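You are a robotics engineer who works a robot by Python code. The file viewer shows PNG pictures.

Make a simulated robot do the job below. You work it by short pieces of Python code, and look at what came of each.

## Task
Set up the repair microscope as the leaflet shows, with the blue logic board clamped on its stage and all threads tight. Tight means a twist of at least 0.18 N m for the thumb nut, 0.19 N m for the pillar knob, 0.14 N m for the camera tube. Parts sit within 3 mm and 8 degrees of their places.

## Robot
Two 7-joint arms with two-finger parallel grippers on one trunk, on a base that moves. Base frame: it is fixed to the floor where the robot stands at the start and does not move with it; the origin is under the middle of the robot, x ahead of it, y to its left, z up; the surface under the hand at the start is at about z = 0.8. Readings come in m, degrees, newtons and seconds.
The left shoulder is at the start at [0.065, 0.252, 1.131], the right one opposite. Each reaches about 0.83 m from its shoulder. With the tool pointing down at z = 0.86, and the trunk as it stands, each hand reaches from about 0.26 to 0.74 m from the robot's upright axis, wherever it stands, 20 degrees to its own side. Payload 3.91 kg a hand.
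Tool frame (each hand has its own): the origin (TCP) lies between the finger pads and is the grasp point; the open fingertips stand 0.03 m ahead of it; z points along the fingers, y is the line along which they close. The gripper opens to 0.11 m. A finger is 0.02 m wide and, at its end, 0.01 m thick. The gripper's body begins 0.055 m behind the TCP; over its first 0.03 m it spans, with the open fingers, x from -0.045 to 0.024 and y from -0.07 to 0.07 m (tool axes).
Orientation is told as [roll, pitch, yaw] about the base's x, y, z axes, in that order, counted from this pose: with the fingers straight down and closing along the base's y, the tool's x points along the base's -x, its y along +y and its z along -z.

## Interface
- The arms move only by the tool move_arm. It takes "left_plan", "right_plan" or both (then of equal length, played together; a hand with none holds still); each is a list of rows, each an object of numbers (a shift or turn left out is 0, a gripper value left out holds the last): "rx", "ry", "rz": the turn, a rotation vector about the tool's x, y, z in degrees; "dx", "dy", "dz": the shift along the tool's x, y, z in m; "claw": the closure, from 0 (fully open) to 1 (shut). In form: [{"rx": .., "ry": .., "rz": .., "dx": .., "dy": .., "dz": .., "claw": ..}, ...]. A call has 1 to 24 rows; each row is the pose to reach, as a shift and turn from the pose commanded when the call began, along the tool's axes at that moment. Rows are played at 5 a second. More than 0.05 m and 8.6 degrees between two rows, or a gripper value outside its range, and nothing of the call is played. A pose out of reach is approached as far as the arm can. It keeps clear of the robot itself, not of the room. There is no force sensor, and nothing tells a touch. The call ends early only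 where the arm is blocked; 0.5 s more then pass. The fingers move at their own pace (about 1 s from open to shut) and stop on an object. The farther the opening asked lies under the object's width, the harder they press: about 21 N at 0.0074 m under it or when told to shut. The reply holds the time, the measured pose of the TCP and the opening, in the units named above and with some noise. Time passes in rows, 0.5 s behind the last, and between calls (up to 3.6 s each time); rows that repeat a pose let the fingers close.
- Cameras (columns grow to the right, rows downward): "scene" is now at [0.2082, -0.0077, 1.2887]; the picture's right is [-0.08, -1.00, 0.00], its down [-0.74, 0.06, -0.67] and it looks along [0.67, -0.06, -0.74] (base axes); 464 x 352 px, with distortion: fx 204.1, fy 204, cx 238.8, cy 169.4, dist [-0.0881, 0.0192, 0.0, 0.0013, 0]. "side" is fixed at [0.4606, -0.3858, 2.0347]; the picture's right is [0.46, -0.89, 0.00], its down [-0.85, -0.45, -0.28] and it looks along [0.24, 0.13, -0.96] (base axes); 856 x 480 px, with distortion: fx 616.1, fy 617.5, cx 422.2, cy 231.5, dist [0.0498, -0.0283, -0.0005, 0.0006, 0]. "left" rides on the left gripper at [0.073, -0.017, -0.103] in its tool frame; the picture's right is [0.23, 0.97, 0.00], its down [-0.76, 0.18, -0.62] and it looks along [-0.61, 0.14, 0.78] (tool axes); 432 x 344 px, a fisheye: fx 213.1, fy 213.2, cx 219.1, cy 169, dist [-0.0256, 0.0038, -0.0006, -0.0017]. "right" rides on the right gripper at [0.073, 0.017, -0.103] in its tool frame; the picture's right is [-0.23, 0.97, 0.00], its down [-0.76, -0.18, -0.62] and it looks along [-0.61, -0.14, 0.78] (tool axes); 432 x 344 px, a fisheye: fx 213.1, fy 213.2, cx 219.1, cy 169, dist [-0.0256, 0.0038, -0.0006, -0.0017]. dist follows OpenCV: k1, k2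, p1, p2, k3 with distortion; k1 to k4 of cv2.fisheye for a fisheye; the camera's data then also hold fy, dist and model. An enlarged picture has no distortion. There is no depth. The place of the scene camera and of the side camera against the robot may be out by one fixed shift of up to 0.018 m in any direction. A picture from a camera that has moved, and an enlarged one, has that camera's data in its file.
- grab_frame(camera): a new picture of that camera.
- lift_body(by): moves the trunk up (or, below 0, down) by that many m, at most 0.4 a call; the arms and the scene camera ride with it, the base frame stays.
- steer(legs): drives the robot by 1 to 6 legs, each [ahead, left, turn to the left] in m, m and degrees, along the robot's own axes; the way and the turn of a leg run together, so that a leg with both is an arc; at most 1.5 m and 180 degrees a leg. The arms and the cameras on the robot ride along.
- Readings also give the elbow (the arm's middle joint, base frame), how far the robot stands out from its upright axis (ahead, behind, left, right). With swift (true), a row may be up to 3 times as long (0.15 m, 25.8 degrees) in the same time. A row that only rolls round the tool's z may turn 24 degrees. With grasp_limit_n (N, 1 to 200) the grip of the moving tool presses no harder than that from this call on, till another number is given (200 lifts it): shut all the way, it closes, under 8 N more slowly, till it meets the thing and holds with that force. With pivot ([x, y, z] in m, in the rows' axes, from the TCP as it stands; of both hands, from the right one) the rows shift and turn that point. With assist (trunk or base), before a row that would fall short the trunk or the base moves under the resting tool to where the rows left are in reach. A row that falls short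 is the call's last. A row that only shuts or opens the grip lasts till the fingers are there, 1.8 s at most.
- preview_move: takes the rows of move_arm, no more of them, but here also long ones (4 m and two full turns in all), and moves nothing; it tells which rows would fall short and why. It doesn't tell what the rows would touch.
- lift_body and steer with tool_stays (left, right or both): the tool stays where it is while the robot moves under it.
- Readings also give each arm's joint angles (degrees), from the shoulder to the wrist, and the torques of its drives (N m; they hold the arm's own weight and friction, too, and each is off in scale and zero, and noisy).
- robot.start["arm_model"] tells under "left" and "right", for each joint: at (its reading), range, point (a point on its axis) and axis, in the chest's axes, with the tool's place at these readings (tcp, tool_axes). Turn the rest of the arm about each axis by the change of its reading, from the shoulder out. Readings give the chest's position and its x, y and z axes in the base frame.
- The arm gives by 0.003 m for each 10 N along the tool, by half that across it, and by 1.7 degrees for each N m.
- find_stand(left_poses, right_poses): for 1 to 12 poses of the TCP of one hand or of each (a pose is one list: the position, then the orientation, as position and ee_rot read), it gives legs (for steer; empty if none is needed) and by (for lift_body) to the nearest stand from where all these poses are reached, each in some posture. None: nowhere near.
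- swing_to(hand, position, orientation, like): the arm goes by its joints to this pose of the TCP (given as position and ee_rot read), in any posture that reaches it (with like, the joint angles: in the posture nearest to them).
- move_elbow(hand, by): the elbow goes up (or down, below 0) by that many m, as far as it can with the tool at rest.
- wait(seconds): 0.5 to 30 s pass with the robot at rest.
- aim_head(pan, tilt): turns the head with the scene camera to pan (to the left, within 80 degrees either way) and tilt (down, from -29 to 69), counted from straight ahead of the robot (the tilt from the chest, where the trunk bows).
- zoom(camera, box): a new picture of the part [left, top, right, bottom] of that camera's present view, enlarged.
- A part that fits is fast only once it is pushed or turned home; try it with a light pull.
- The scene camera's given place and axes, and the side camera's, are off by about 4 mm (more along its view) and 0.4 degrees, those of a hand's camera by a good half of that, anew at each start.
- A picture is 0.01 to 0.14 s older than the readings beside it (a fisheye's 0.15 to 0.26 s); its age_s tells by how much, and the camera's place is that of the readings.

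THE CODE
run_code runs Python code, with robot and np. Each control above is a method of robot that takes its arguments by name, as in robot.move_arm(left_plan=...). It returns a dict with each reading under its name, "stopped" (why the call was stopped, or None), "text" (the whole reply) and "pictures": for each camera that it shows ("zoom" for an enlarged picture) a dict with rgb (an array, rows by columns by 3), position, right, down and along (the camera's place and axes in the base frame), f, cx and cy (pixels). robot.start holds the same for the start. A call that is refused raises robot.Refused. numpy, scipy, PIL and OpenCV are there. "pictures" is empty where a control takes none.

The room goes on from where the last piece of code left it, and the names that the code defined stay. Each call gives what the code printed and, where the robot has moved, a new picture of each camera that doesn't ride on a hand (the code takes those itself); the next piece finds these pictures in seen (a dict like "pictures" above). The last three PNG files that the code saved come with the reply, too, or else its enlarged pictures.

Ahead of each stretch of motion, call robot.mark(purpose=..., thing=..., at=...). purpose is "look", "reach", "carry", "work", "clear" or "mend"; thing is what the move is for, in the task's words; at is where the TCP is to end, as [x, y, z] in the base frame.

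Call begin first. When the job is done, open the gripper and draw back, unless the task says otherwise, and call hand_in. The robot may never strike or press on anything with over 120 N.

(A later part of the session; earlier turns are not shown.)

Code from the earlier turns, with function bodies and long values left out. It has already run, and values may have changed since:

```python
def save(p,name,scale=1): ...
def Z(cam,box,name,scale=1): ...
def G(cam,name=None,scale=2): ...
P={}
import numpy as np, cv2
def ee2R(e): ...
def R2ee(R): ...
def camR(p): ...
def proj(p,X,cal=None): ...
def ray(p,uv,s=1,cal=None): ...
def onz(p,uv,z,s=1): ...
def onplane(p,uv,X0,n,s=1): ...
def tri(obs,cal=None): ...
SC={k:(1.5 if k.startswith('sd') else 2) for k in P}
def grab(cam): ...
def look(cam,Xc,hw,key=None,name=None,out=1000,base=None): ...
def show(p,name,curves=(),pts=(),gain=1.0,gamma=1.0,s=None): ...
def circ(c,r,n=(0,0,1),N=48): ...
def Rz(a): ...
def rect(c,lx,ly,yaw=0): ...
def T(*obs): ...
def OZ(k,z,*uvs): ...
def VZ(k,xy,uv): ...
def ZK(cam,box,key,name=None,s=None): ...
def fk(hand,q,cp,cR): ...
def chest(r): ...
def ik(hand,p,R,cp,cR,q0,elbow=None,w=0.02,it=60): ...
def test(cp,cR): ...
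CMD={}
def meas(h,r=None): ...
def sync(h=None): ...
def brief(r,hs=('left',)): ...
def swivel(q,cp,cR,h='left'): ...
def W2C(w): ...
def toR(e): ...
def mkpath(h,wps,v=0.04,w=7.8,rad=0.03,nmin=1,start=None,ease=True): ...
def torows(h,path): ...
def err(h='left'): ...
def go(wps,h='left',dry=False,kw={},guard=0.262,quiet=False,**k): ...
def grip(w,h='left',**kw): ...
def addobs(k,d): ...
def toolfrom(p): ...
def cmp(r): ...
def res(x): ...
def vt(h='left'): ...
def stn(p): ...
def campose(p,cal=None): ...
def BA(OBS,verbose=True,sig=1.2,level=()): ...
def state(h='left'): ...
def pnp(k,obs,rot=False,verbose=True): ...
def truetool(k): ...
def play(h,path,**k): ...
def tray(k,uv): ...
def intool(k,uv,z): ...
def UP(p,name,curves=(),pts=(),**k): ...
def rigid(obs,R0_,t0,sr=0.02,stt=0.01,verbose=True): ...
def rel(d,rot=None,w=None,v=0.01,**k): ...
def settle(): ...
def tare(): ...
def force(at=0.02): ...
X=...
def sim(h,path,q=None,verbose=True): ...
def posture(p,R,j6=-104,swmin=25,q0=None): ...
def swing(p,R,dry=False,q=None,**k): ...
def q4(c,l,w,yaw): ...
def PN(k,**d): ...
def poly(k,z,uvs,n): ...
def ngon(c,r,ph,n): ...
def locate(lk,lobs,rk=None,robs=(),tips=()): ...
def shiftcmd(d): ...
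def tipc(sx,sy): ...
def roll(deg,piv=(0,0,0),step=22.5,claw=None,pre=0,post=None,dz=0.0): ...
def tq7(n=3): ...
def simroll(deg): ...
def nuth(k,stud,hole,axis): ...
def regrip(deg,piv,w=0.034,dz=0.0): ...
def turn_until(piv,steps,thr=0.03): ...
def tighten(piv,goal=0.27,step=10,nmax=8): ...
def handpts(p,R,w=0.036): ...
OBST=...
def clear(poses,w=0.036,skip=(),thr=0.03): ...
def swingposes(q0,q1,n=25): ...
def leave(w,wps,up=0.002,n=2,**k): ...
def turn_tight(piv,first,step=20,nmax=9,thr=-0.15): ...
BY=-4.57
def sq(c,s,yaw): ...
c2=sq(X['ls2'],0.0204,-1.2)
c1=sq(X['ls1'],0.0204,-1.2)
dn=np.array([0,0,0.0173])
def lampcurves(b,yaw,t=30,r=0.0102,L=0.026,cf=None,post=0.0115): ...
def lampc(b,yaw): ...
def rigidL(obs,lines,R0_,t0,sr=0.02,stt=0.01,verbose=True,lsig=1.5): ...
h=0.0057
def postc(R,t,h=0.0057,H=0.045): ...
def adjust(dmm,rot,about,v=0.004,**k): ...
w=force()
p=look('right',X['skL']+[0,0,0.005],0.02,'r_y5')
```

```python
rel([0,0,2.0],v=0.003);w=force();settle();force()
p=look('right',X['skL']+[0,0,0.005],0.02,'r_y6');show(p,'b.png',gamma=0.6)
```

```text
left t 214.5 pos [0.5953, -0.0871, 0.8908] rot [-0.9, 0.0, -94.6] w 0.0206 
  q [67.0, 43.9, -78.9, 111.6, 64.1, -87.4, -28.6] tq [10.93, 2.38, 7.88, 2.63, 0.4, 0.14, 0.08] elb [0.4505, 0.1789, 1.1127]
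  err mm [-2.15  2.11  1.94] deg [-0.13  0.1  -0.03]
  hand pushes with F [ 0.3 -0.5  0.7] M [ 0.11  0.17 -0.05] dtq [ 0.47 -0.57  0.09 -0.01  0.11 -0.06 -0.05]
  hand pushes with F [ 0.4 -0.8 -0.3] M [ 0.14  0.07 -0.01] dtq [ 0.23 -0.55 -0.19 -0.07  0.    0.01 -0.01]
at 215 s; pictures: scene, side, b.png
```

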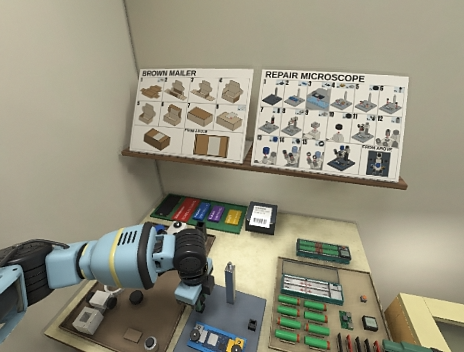

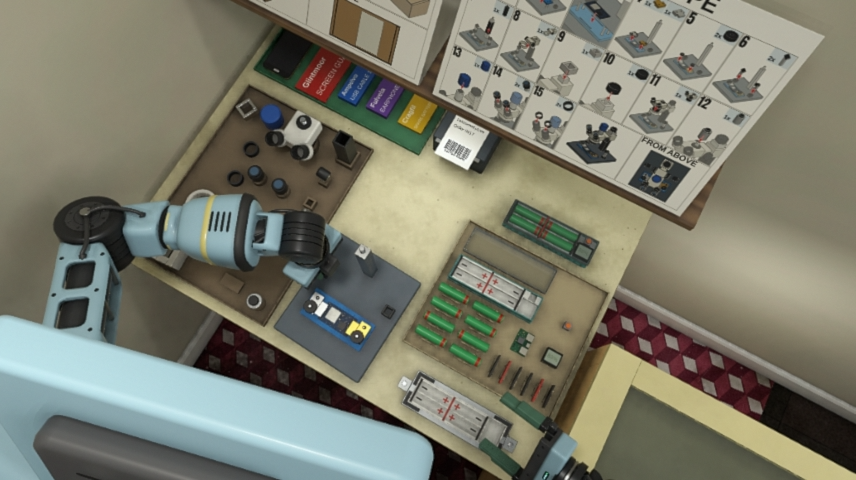

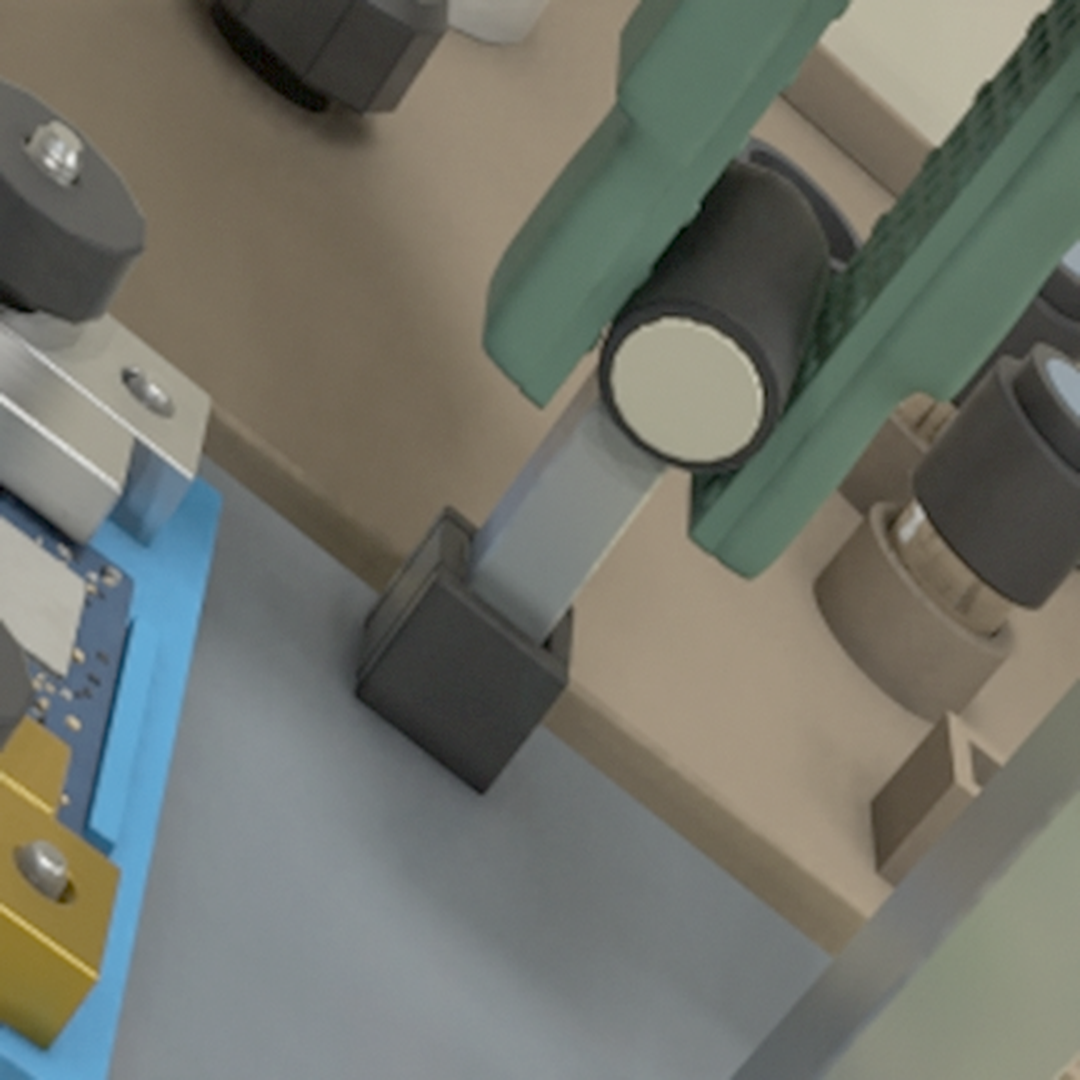

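```python
sL=sq(X['skL'],0.0204,BY);sR=sq(X['skR'],0.0204,BY)
pnp('r_y',[(sL[2],(414,630)),(sL[3],(425,552)),(sL[0],(551,655)),(sL[1],(544,732)),(sL[2]-dn,(332,740)),(sL[1]-dn,(458,841))])
pnp('r_y4',[(sL[2],(454,568)),(sL[3],(464,490)),(sL[1],(583,671)),(sL[2]-dn,(372,677)),(sL[1]-dn,(499,778))])
Rl,tl=rigidL([],[('l_z',(-h,h,0),(h,h,0),(420,427)),('l_z',(-h,h,0),(h,h,0),(615,469)),('l_z',(-h,h,0),(-h,h,.04),(386,500)),('l_z',(-h,h,0),(-h,h,.04),(349,840)),('l_z',(h,h,0),(h,h,.04),(628,520)),('l_z',(h,h,0),(h,h,.04),(634,890)),
 ('r_y',(-h,-h,0),(h,-h,0),(458,615)),('r_y',(-h,-h,0),(h,-h,0),(518,660)),('r_y',(h,-h,0),(h,-h,.04),(545,637)),('r_y',(h,-h,0),(h,-h,.04),(730,373)),('r_y',(-h,-h,0),(-h,-h,.04),(455,587)),('r_y',(-h,h,0),(-h,h,.04),(480,517)),('r_y',(-h,h,0),(-h,h,.04),(640,283))],Rz(BY),X['skL']+[0,0,0.004])
ny=Rz(BY)@[0,1,0]
for off in(-0.0146,):
    l1=onplane(P['r_y'],(752,281),tl+Rl@[0,off,0.051],ny,2.5);l2=onplane(P['r_y4'],(692,390),X['skL']+ny*off,ny,2.5)
    print('lens above foot',l1[2]-tl[2],'lens pressed',l2,'foot z pressed',l2[2]-(l1[2]-tl[2]))
```

```text
pnp r_y [-2.47 -3.55  0.69] [-0.02 -0.    0.02] res [ 0.2 -3.9 -1.7 -1.2  0.1  0.5  1.3 -0.  -1.8  2.2  1.7  2.7]
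pnp r_y4 [-2.41 -4.32  0.58] [-0.03 -0.01  0.02] res [ 0.1 -4.  -1.1 -1.1  2.2 -1.3 -1.9  3.2  0.6  3.5]
shift [-1.7   0.36 -1.37] turn [-0.7  -1.01 -0.03] res [ 2.  -1.2 -1.  -3.1 -1.3  2.2  1.1 -0.5  3.7 -0.3 -4.1 -3.2 -4.8]
lens above foot 0.05134818430510735 lens pressed [ 0.5944 -0.0999  0.8691] foot z pressed 0.8177414602725042
at 215 s; pictures: none, as the robot has not moved
```

```python
p0,R=CMD['left']
def at(z): return np.array([p0[0],p0[1],z])
play('left',mkpath('left',[(at(0.901),None)],v=0.006)+mkpath('left',[(at(0.888),None,None,0.006),(at(0.878),None,None,0.003)],start=(at(0.901),R)))
force();settle();force()
p=look('right',X['skL']+[0,0,0.005],0.02,'r_y7');show(p,'a.png',gamma=0.6)
go([(at(0.8885),None)],v=0.003);force();settle();force()
p=look('right',X['skL']+[0,0,0.005],0.02,'r_y8');show(p,'b.png',gamma=0.6)
```

```text
left t 217.4 pos [0.5972, -0.088, 0.888] rot [-0.6, 0.1, -94.6] w 0.0212 
  q [66.5, 43.7, -78.8, 111.1, 63.5, -87.1, -28.8] tq [3.46, 2.08, 2.46, 0.16, 0.23, 0.68, 0.08] elb [0.4515, 0.1764, 1.1128]
  err mm [-0.25  1.21 10.  ] deg [-0.05 -0.21 -0.03]
  hand pushes with F [  1.3  -2.6 -20.1] M [ 0.13  0.06 -0.05] dtq [-7.   -0.87 -5.33 -2.48 -0.06  0.48 -0.05]
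  hand pushes with F [ -0.4  -1.5 -18. ] M [ 0.01 -0.18 -0.  ] dtq [-6.08 -0.01 -5.45 -1.87 -0.01  0.36  0.  ]
left t 219.3 pos [0.5965, -0.089, 0.891] rot [-0.7, -0.2, -94.5] w 0.0208 
  q [66.6, 44.0, -78.5, 111.7, 64.0, -87.3, -28.8] tq [10.38, 3.98, 7.5, 2.43, 0.35, -0.25, 0.08] elb [0.4506, 0.1815, 1.1075]
  err mm [-0.95  0.21  2.5 ] deg [-0.34 -0.09  0.07]
  hand pushes with F [-0.9  2.2  0.6] M [-0.06  0.05 -0.05] dtq [-0.08  1.03 -0.29 -0.21  0.06 -0.45 -0.05]
  hand pushes with F [-1.1  2.6  0.3] M [ 0.01 -0.06 -0.  ] dtq [-0.25  1.32 -0.45 -0.29 -0.08 -0.58  0.  ]
at 220 s; pictures: scene, side, a.png, b.png
```

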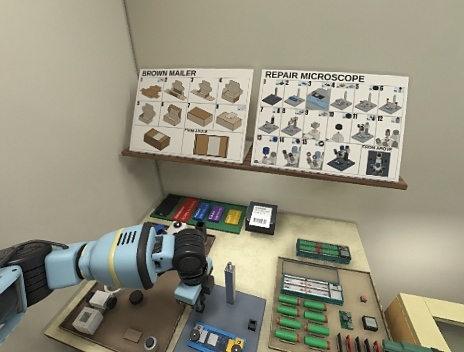

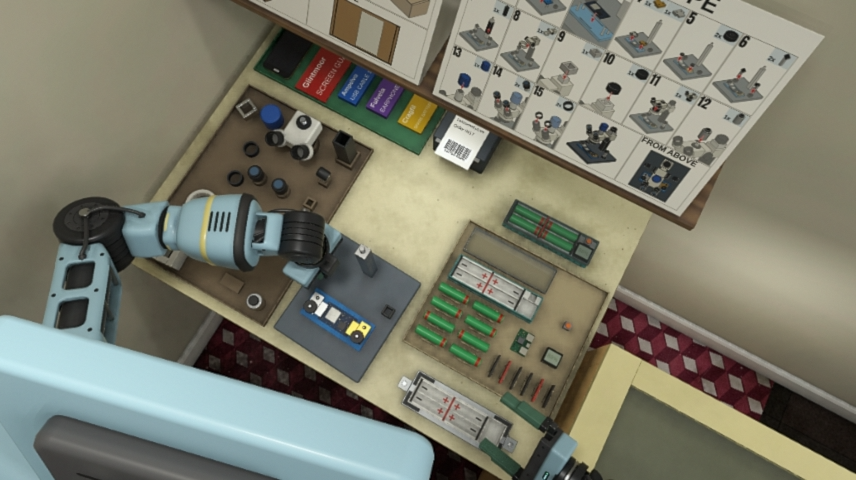

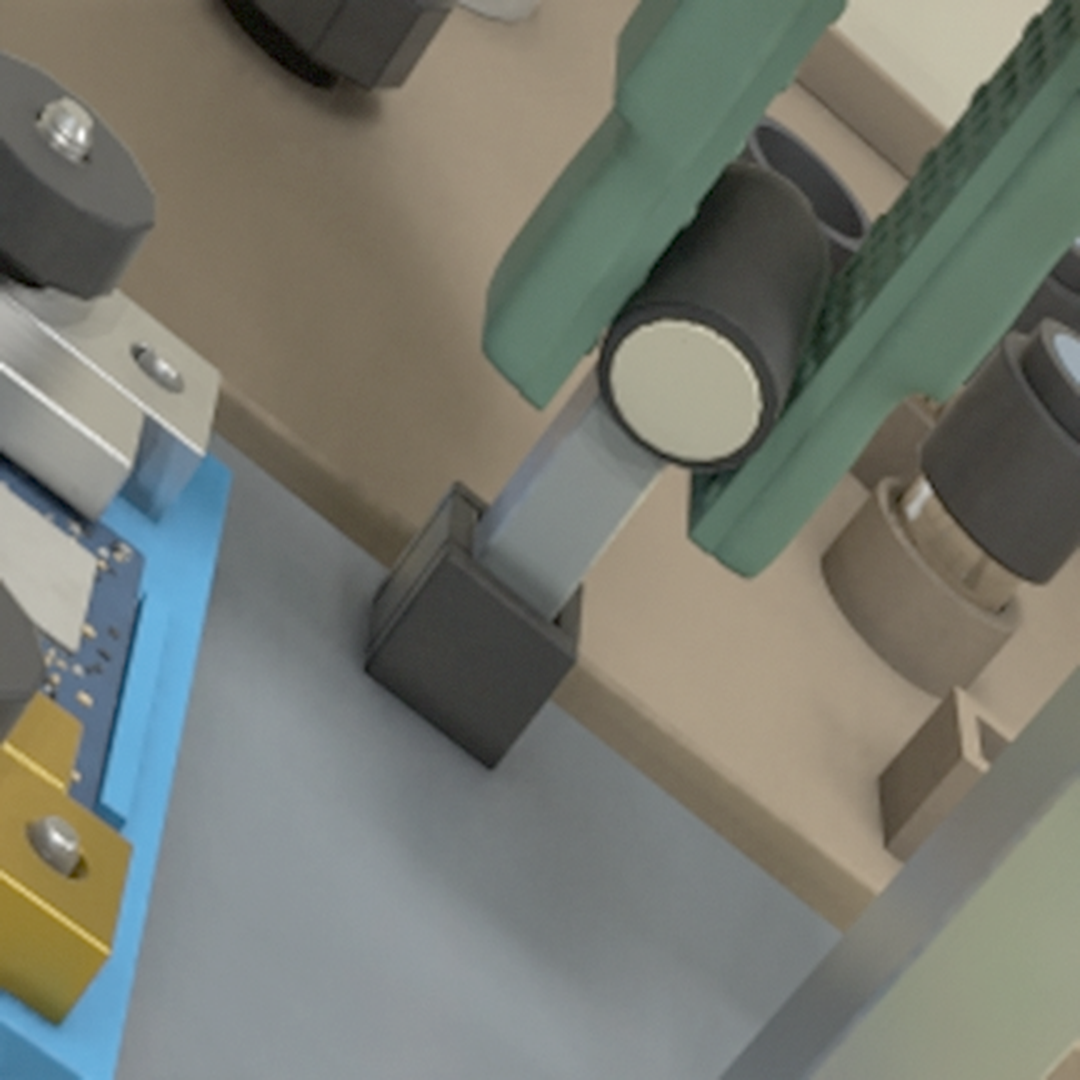

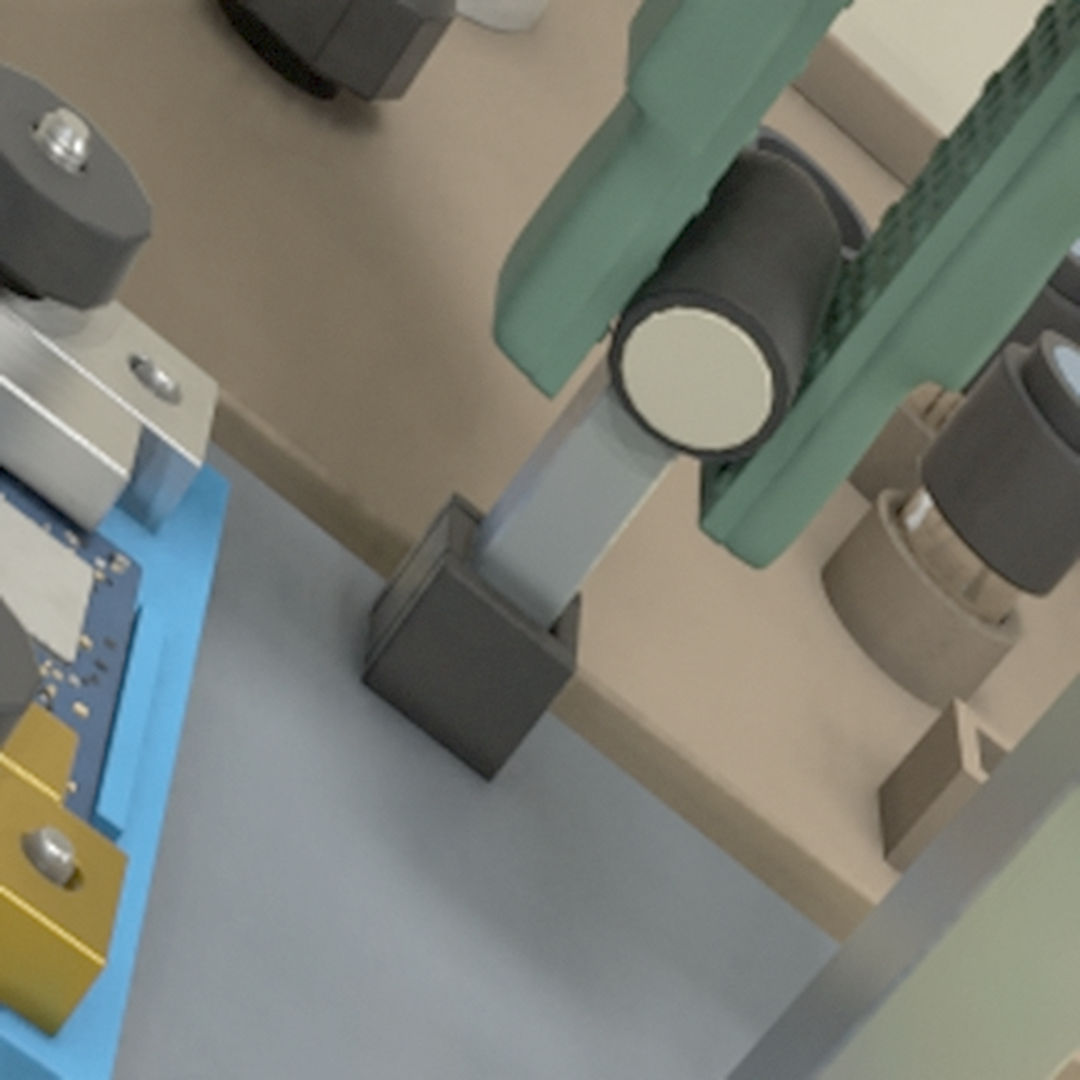

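```python
OBST['lamp1']=((0.596,-0.0895),0.014,0.890)
g2=X['ls2']+[0,-0.003,0];g2[2]=0.870
R=CMD['left'][1];pd=at(0.8852)
pre=[(pd,R,1.0),(pd,R,1.0)];c0=CMD['left'];CMD['left']=(pd,R)
path=pre+leave(0.036,[(at(0.925),None),((0.66,-0.035,0.93),[0,0,-92]),(g2+[0,0,0.05],[0,0,-91.2]),(g2+[0,0,0.04],None,None,0.01)],up=0.0005,rad=0.02);CMD['left']=c0
sim('left',path);clear(path)
robot.mark(purpose='reach',thing='lamp (right)',at=[float(v) for v in g2])
play('left',path);settle();state()
p=look('left',X['ls2']+[-0.01,0,0.02],0.05,'l_x2');show(p,'a.png',lampc(X['ls2']-dn,-1.2)+[c1,c2],gamma=0.6)
p=look('right',X['skL']+[0,0,0.005],0.02,'r_y9');show(p,'b.png',gamma=0.6)
```

```text
sim left rows 12 err 0.0000 elbow ymax 0.192 zmin 1.107 end [0.492 0.147 1.139] q [ 76.  37. -74.  70.  72. -84. -60.] j6 -90..-84 j7 -60..-28 j2min 37
clearance {'pillar': (0.0115, 0), 'lamp1': (0.0053, 3), 'lamp2': (0.0093, 11), 'sleeve': (0.018, 11), 'head': (0.0184, 10)}
left t 222.8 pos [0.7665, 0.0143, 0.9125] rot [-0.2, -0.1, -91.5] w 0.0356 
  q [76.0, 37.0, -73.6, 70.3, 71.7, -84.8, -60.0] tq [15.34, 1.9, 7.27, 1.74, 0.19, 0.29, 0.09] elb [0.4887, 0.1496, 1.1387]
  err mm [0.4 2.8 2.5] deg [-0.1  0.2 -0.3]
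cam-cmd [-1.5  1.4  0.5] [-0.09  0.16 -0.16] read-cmd [0.5 2.6 2.4]
at 223 s; pictures: scene, side, a.png, b.png
```

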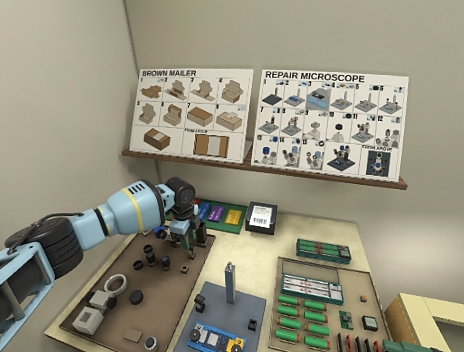

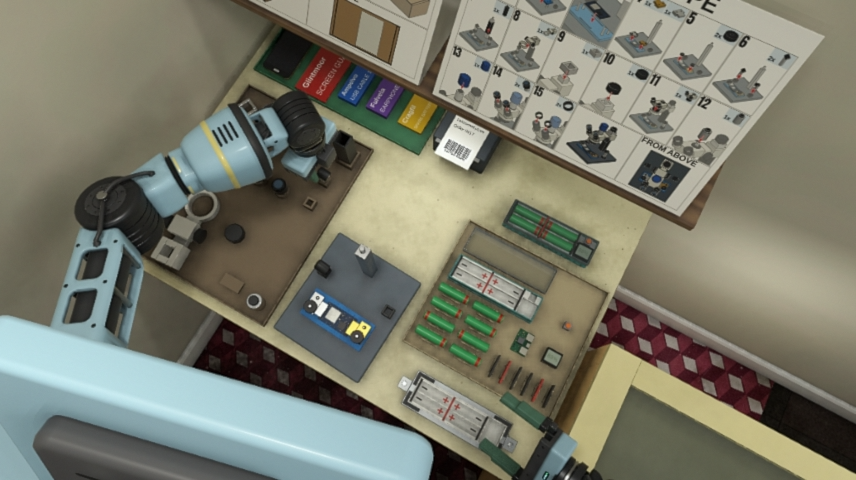

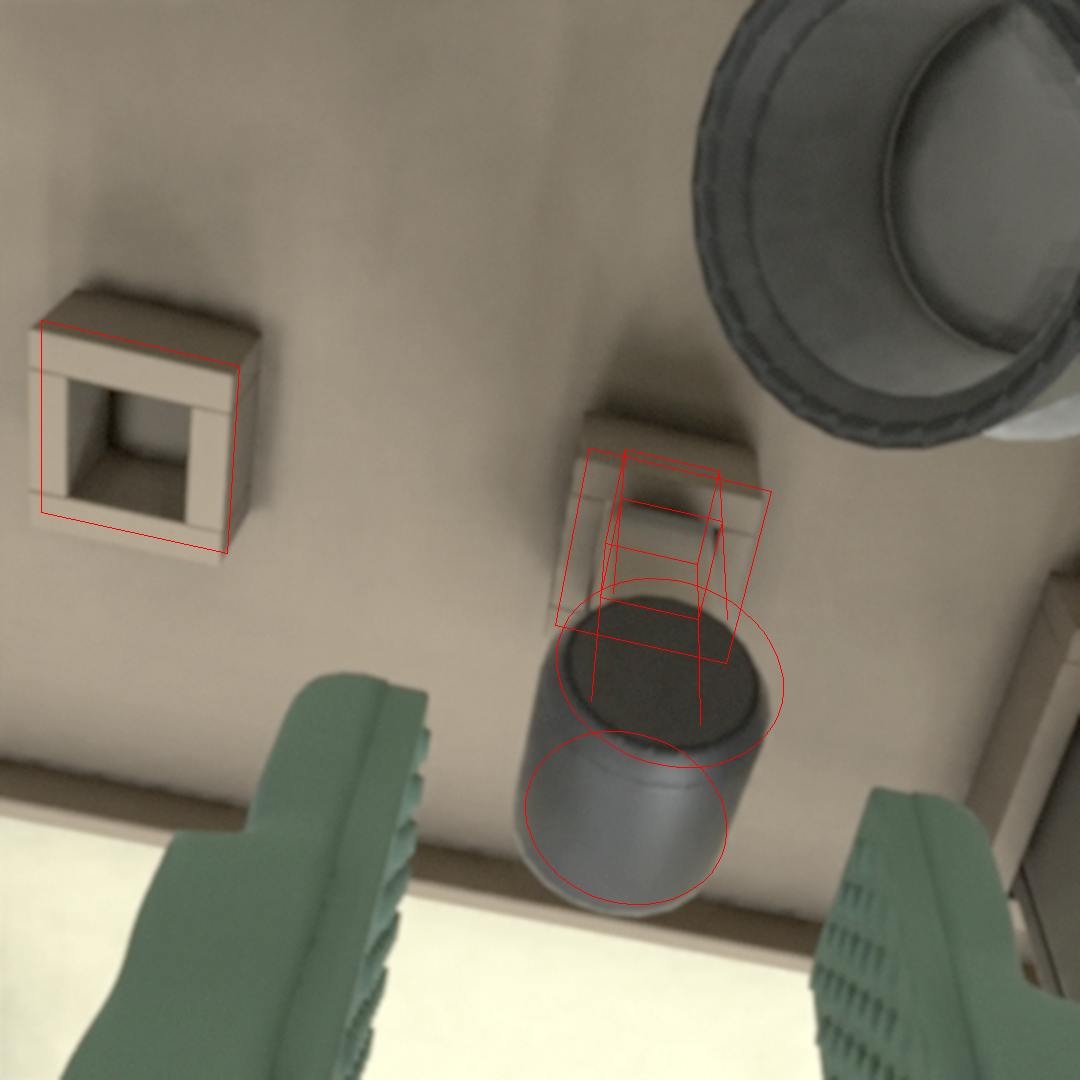

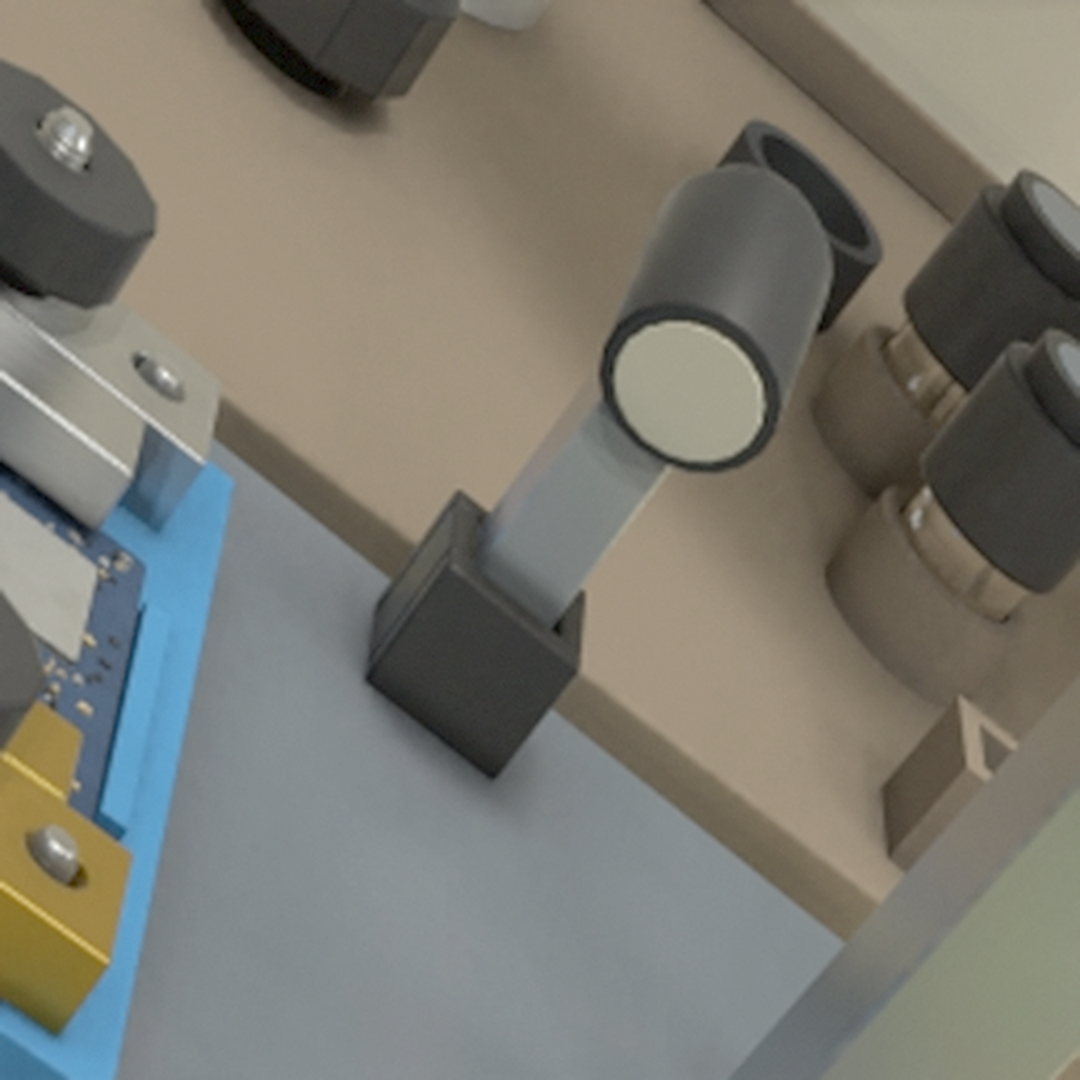

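```python
d=locate('l_x2',[(c1[3],(30,328)),(c1[0],(235,374)),(c1[2],(32,524)),(c1[1],(222,565)),(c2[3],(577,457)),(c2[0],(764,500))])
p=grab('left');p['s']=2.5;P['l_hd0']=p;SC['l_hd0']=2.5;show(p,'a.png',gamma=0.7)
look('left',(0.833,-0.004,0.87),0.06,'l_slv');show(P['l_slv'],'b.png',gamma=0.6)
look('left',(0.79,0.09,0.88),0.06,'l_hd1');show(P['l_hd1'],'c.png',gamma=0.7)
shiftcmd(d)
go([(g2+[0,0,0.02],[0,0,-91.2],None,0.012),(g2,None,None,0.012)])
tare();grip(0.0);force();settle()
p=look('left',X['ls2']+[0.0,0,0.02],0.035,'l_y2')
```

```text
true tool [0.7653 0.0138 0.9096] minus cmd [-0.83  2.28 -0.45] adj [ 0.7  0.8 -0.9] res [ 0.3  0.4 -0.5  1.   0.7 -2.   0.9  0.4 -1.1 -1.4 -1.4  2.1  0.5 -0.2  0.2]
left t 224.6 pos [0.7661, 0.0108, 0.8719] rot [-0.1, -0.1, -91.5] w 0.0356 
  q [72.9, 34.9, -74.2, 66.3, 69.8, -80.7, -61.4] tq [14.74, 2.07, 7.1, 1.98, 0.2, 0.31, 0.15] elb [0.488, 0.1393, 1.1229]
  err mm [ 0.  -0.7  1.9] deg [-0.1  0.1 -0.3]
left t 225.2 pos [0.7659, 0.0105, 0.8717] rot [-0.1, -0.1, -91.5] w 0.0207 
  q [72.8, 34.9, -74.2, 66.3, 69.8, -80.7, -61.4] tq [15.38, 2.68, 7.15, 1.89, 0.26, 0.2, 0.11] elb [0.488, 0.1393, 1.1229]
  err mm [-0.2 -1.   1.7] deg [-0.1  0.1 -0.3]
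  hand pushes with F [-0.5  0.8  1.2] M [-0.15  0.02 -0.04] dtq [ 0.64  0.61  0.05 -0.09  0.06 -0.11 -0.04]
at 226 s; pictures: scene, side, a.png, b.png, c.png
```

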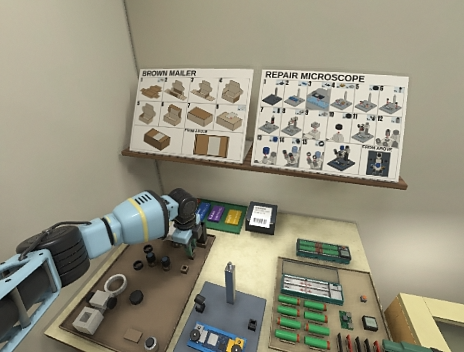

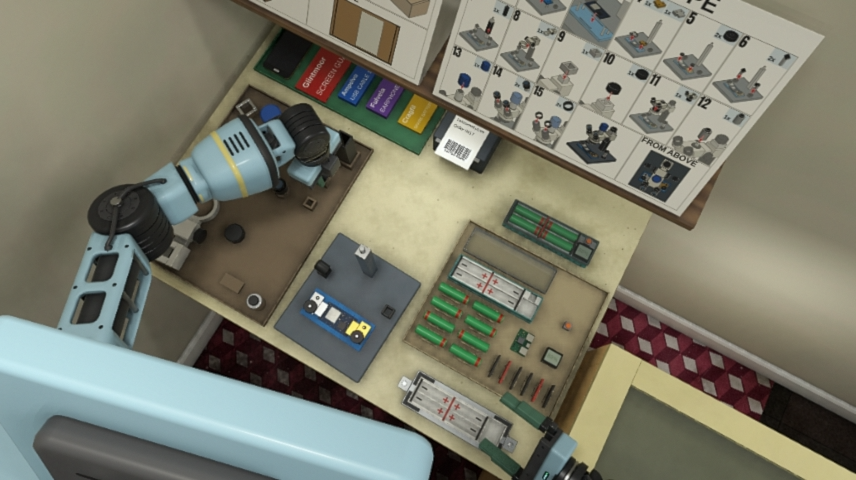

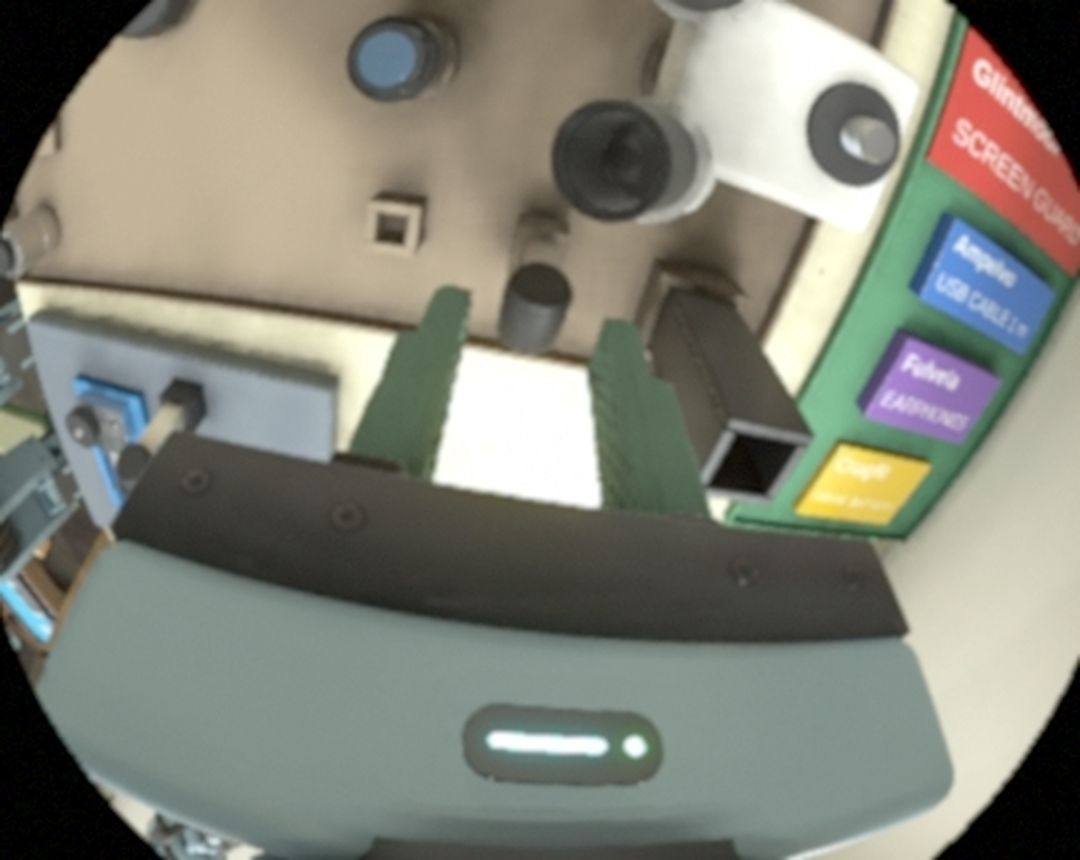

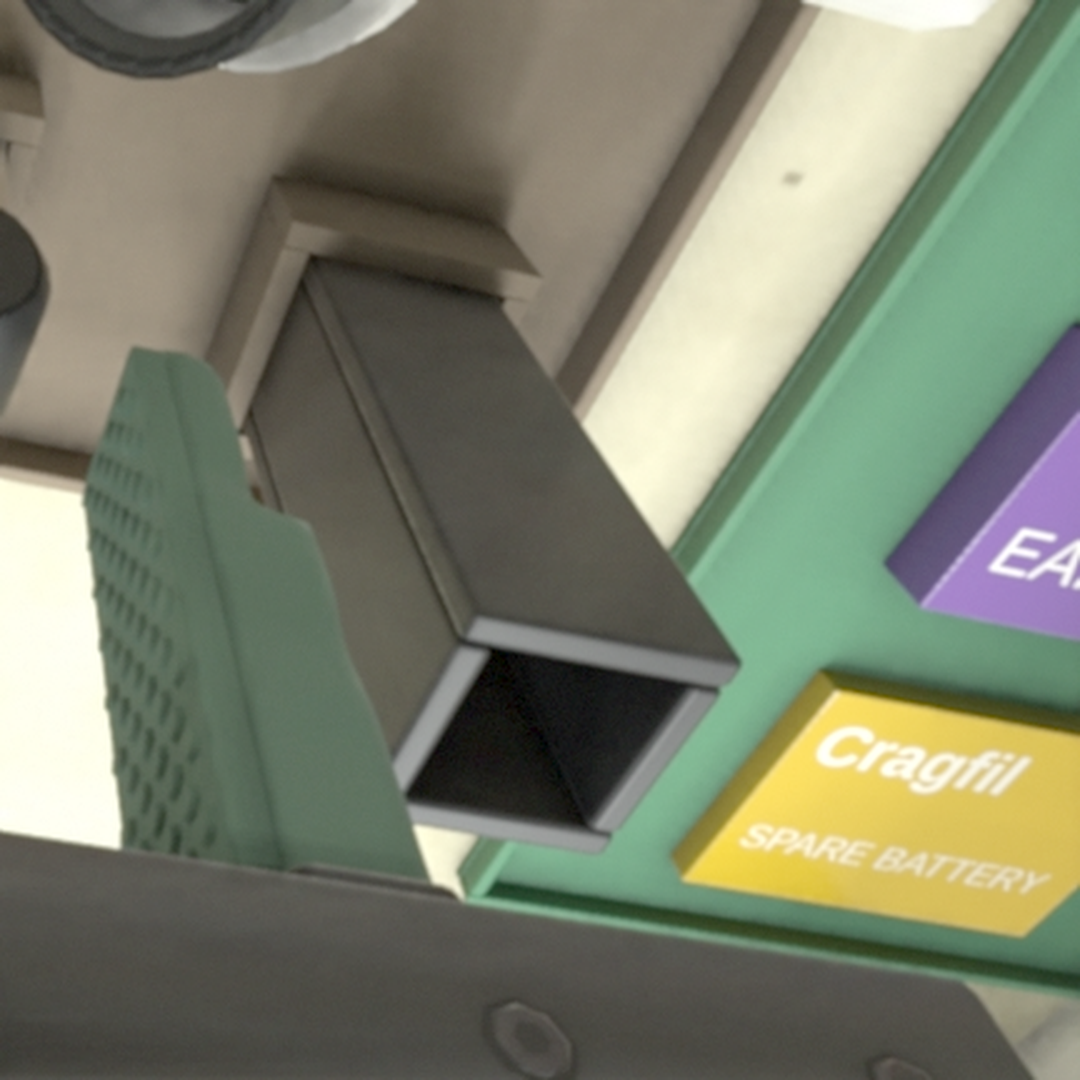

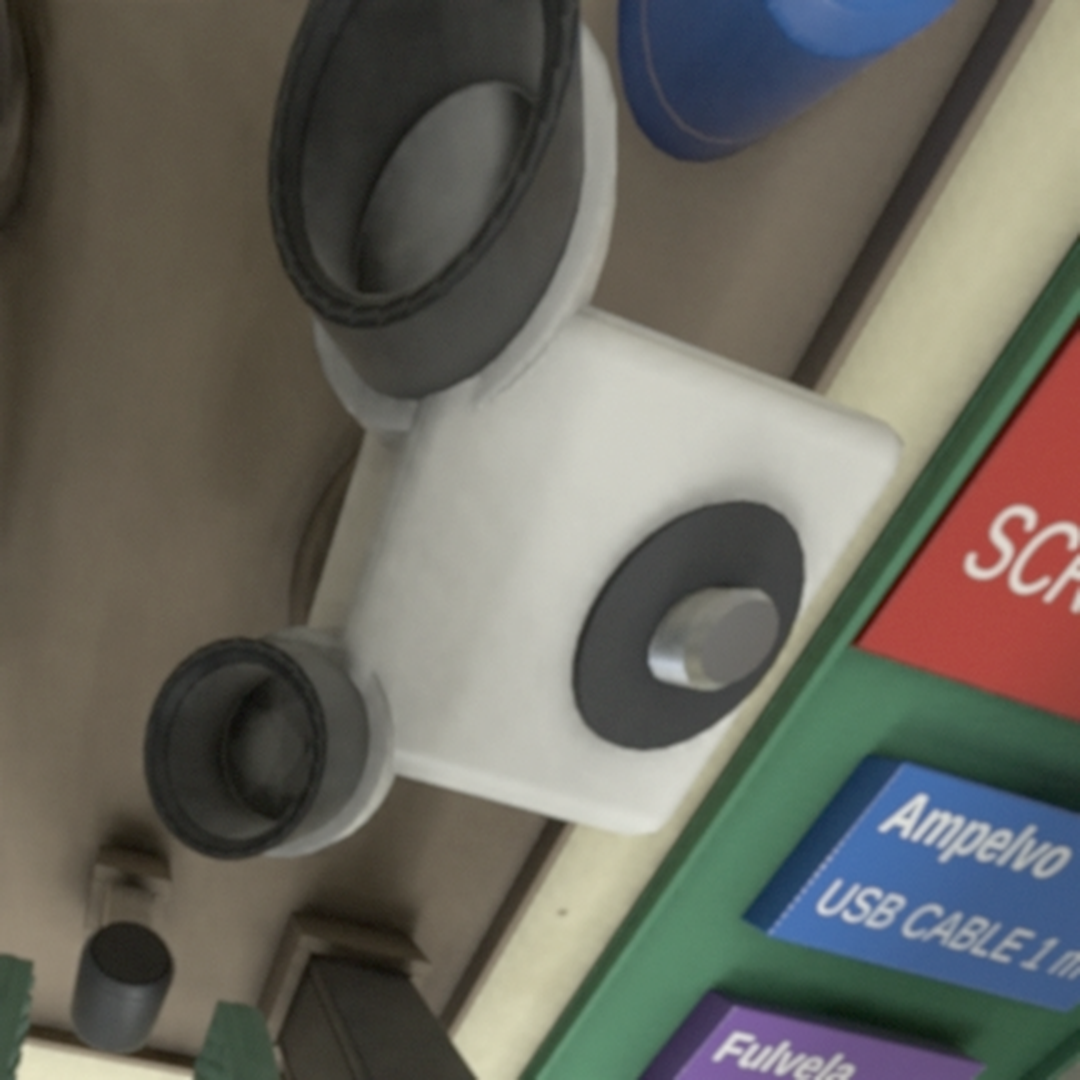

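```python
show(P['l_y2'],'a.png',[c2],gamma=0.6)
HELD=[np.zeros((0,3))]
_hp=handpts
def handpts(p,R,w=0.036): return np.vstack([_hp(p,R,w),HELD[0]@R.T+p])
LB2=np.array([0.0032,0.0005,0.069])
HELD[0]=np.array([[LB2[0]+sx*0.006,sy*0.006,z] for sx in(-1,1) for sy in(-1,1) for z in np.linspace(0.02,0.069,6)])
R=ee2R([0,0,90+BY]);tg=X['skR']+[0,0,0.004]-R@LB2
p0=CMD['left'][0]
path=mkpath('left',[(p0+[0,0,0.026],None,None,0.012),(p0+[-0.015,0,0.06],[0,0,-88]),((0.62,-0.02,0.975),[0,0,-40]),((0.535,-0.12,0.97),[0,0,10]),((0.535,-0.215,0.945),[0,0,60]),(tg+[-0.006,-0.002,0.012],R),(tg,R,None,0.008)],rad=0.03)
sim('left',path);clear(path,w=0.021,skip=('lamp2',),thr=0.05)
```

```text
sim left rows 28 err 0.0000 elbow ymax 0.217 zmin 1.046 end [0.482 0.053 1.046] q [  60.   19.  -70.  105.   54. -103.  160.] j6 -106..-81 j7 -61..162 j2min 19
clearance {'sleeve': (0.0199, 0), 'head': (0.0189, 0), 'lamp1': (0.0155, 12), 'pillar': (0.0124, 27), 'pLL': (0.0479, 15), 'pRL': (0.023, 22)}
at 226 s; pictures: a.png
```

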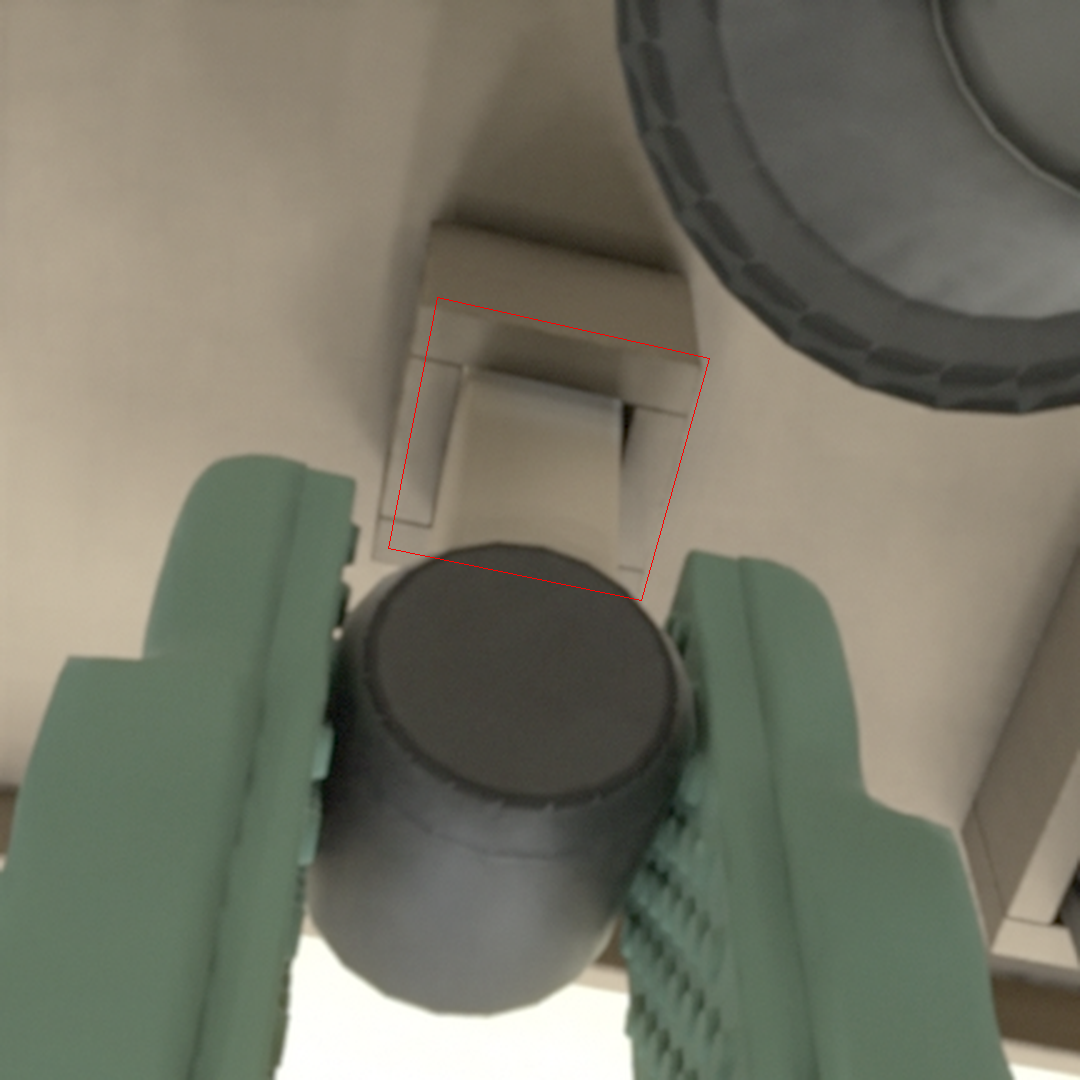

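```python
d=locate('l_y2',[(c2[3],(419,304)),(c2[0],(702,364))]);a,b=truetool('l_y2')
LB2=b.T@(X['ls2']-dn+[-0.0004,0,0]-a);print('post foot in tool',LB2)
tg=X['skR']+[0,0,0.0035]-R@LB2
path=mkpath('left',[(p0+[0,0,0.026],None,None,0.012),(p0+[-0.015,0,0.06],[0,0,-88]),((0.62,-0.02,0.98),[0,0,-40]),((0.535,-0.12,0.975),[0,0,10]),((0.535,-0.215,0.945),[0,0,60]),(tg+[-0.006,-0.002,0.012],R),(tg,R,None,0.008)],rad=0.03,w=8.2)
print(len(path))
robot.mark(purpose='carry',thing='lamp (right)',at=[float(v) for v in tg-[0,0,0.021]])
play('left',path);settle();state()
p=look('left',X['skR']+[0.0,0,0.005],0.025,'l_z3');show(p,'a.png',[sR],gamma=0.6)
p=look('right',X['skR']+[0,0,0.012],0.03,'r_z');show(p,'b.png',[sR],gamma=0.6)
```

```text
true tool [0.7647 0.0105 0.868 ] minus cmd [-1.43 -0.99 -2.02] adj [ 1.1 -0.8 -3.7] res [ 0.6 -0.4 -1.8  1.2 -0.4 -1.2  0.4]
post foot in tool [0.0042 0.0011 0.067 ]
27
left t 232.2 pos [0.5862, -0.2334, 0.9066] rot [0.1, 0.0, 85.7] w 0.0206 
  q [65.3, 20.5, -75.9, 104.9, 58.5, -98.2, 163.5] tq [11.52, -1.93, 7.72, 3.64, 0.2, 0.18, 0.14] elb [0.4951, 0.0597, 1.0667]
  err mm [ 0.44 -0.81  0.83] deg [0.01 0.1  0.27]
cam-cmd [ 0.4 -0.6  1.4] [0.1  0.08 0.18] read-cmd [ 0.2 -0.9  0.9]
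at 233 s; pictures: scene, side, a.png, b.png
```

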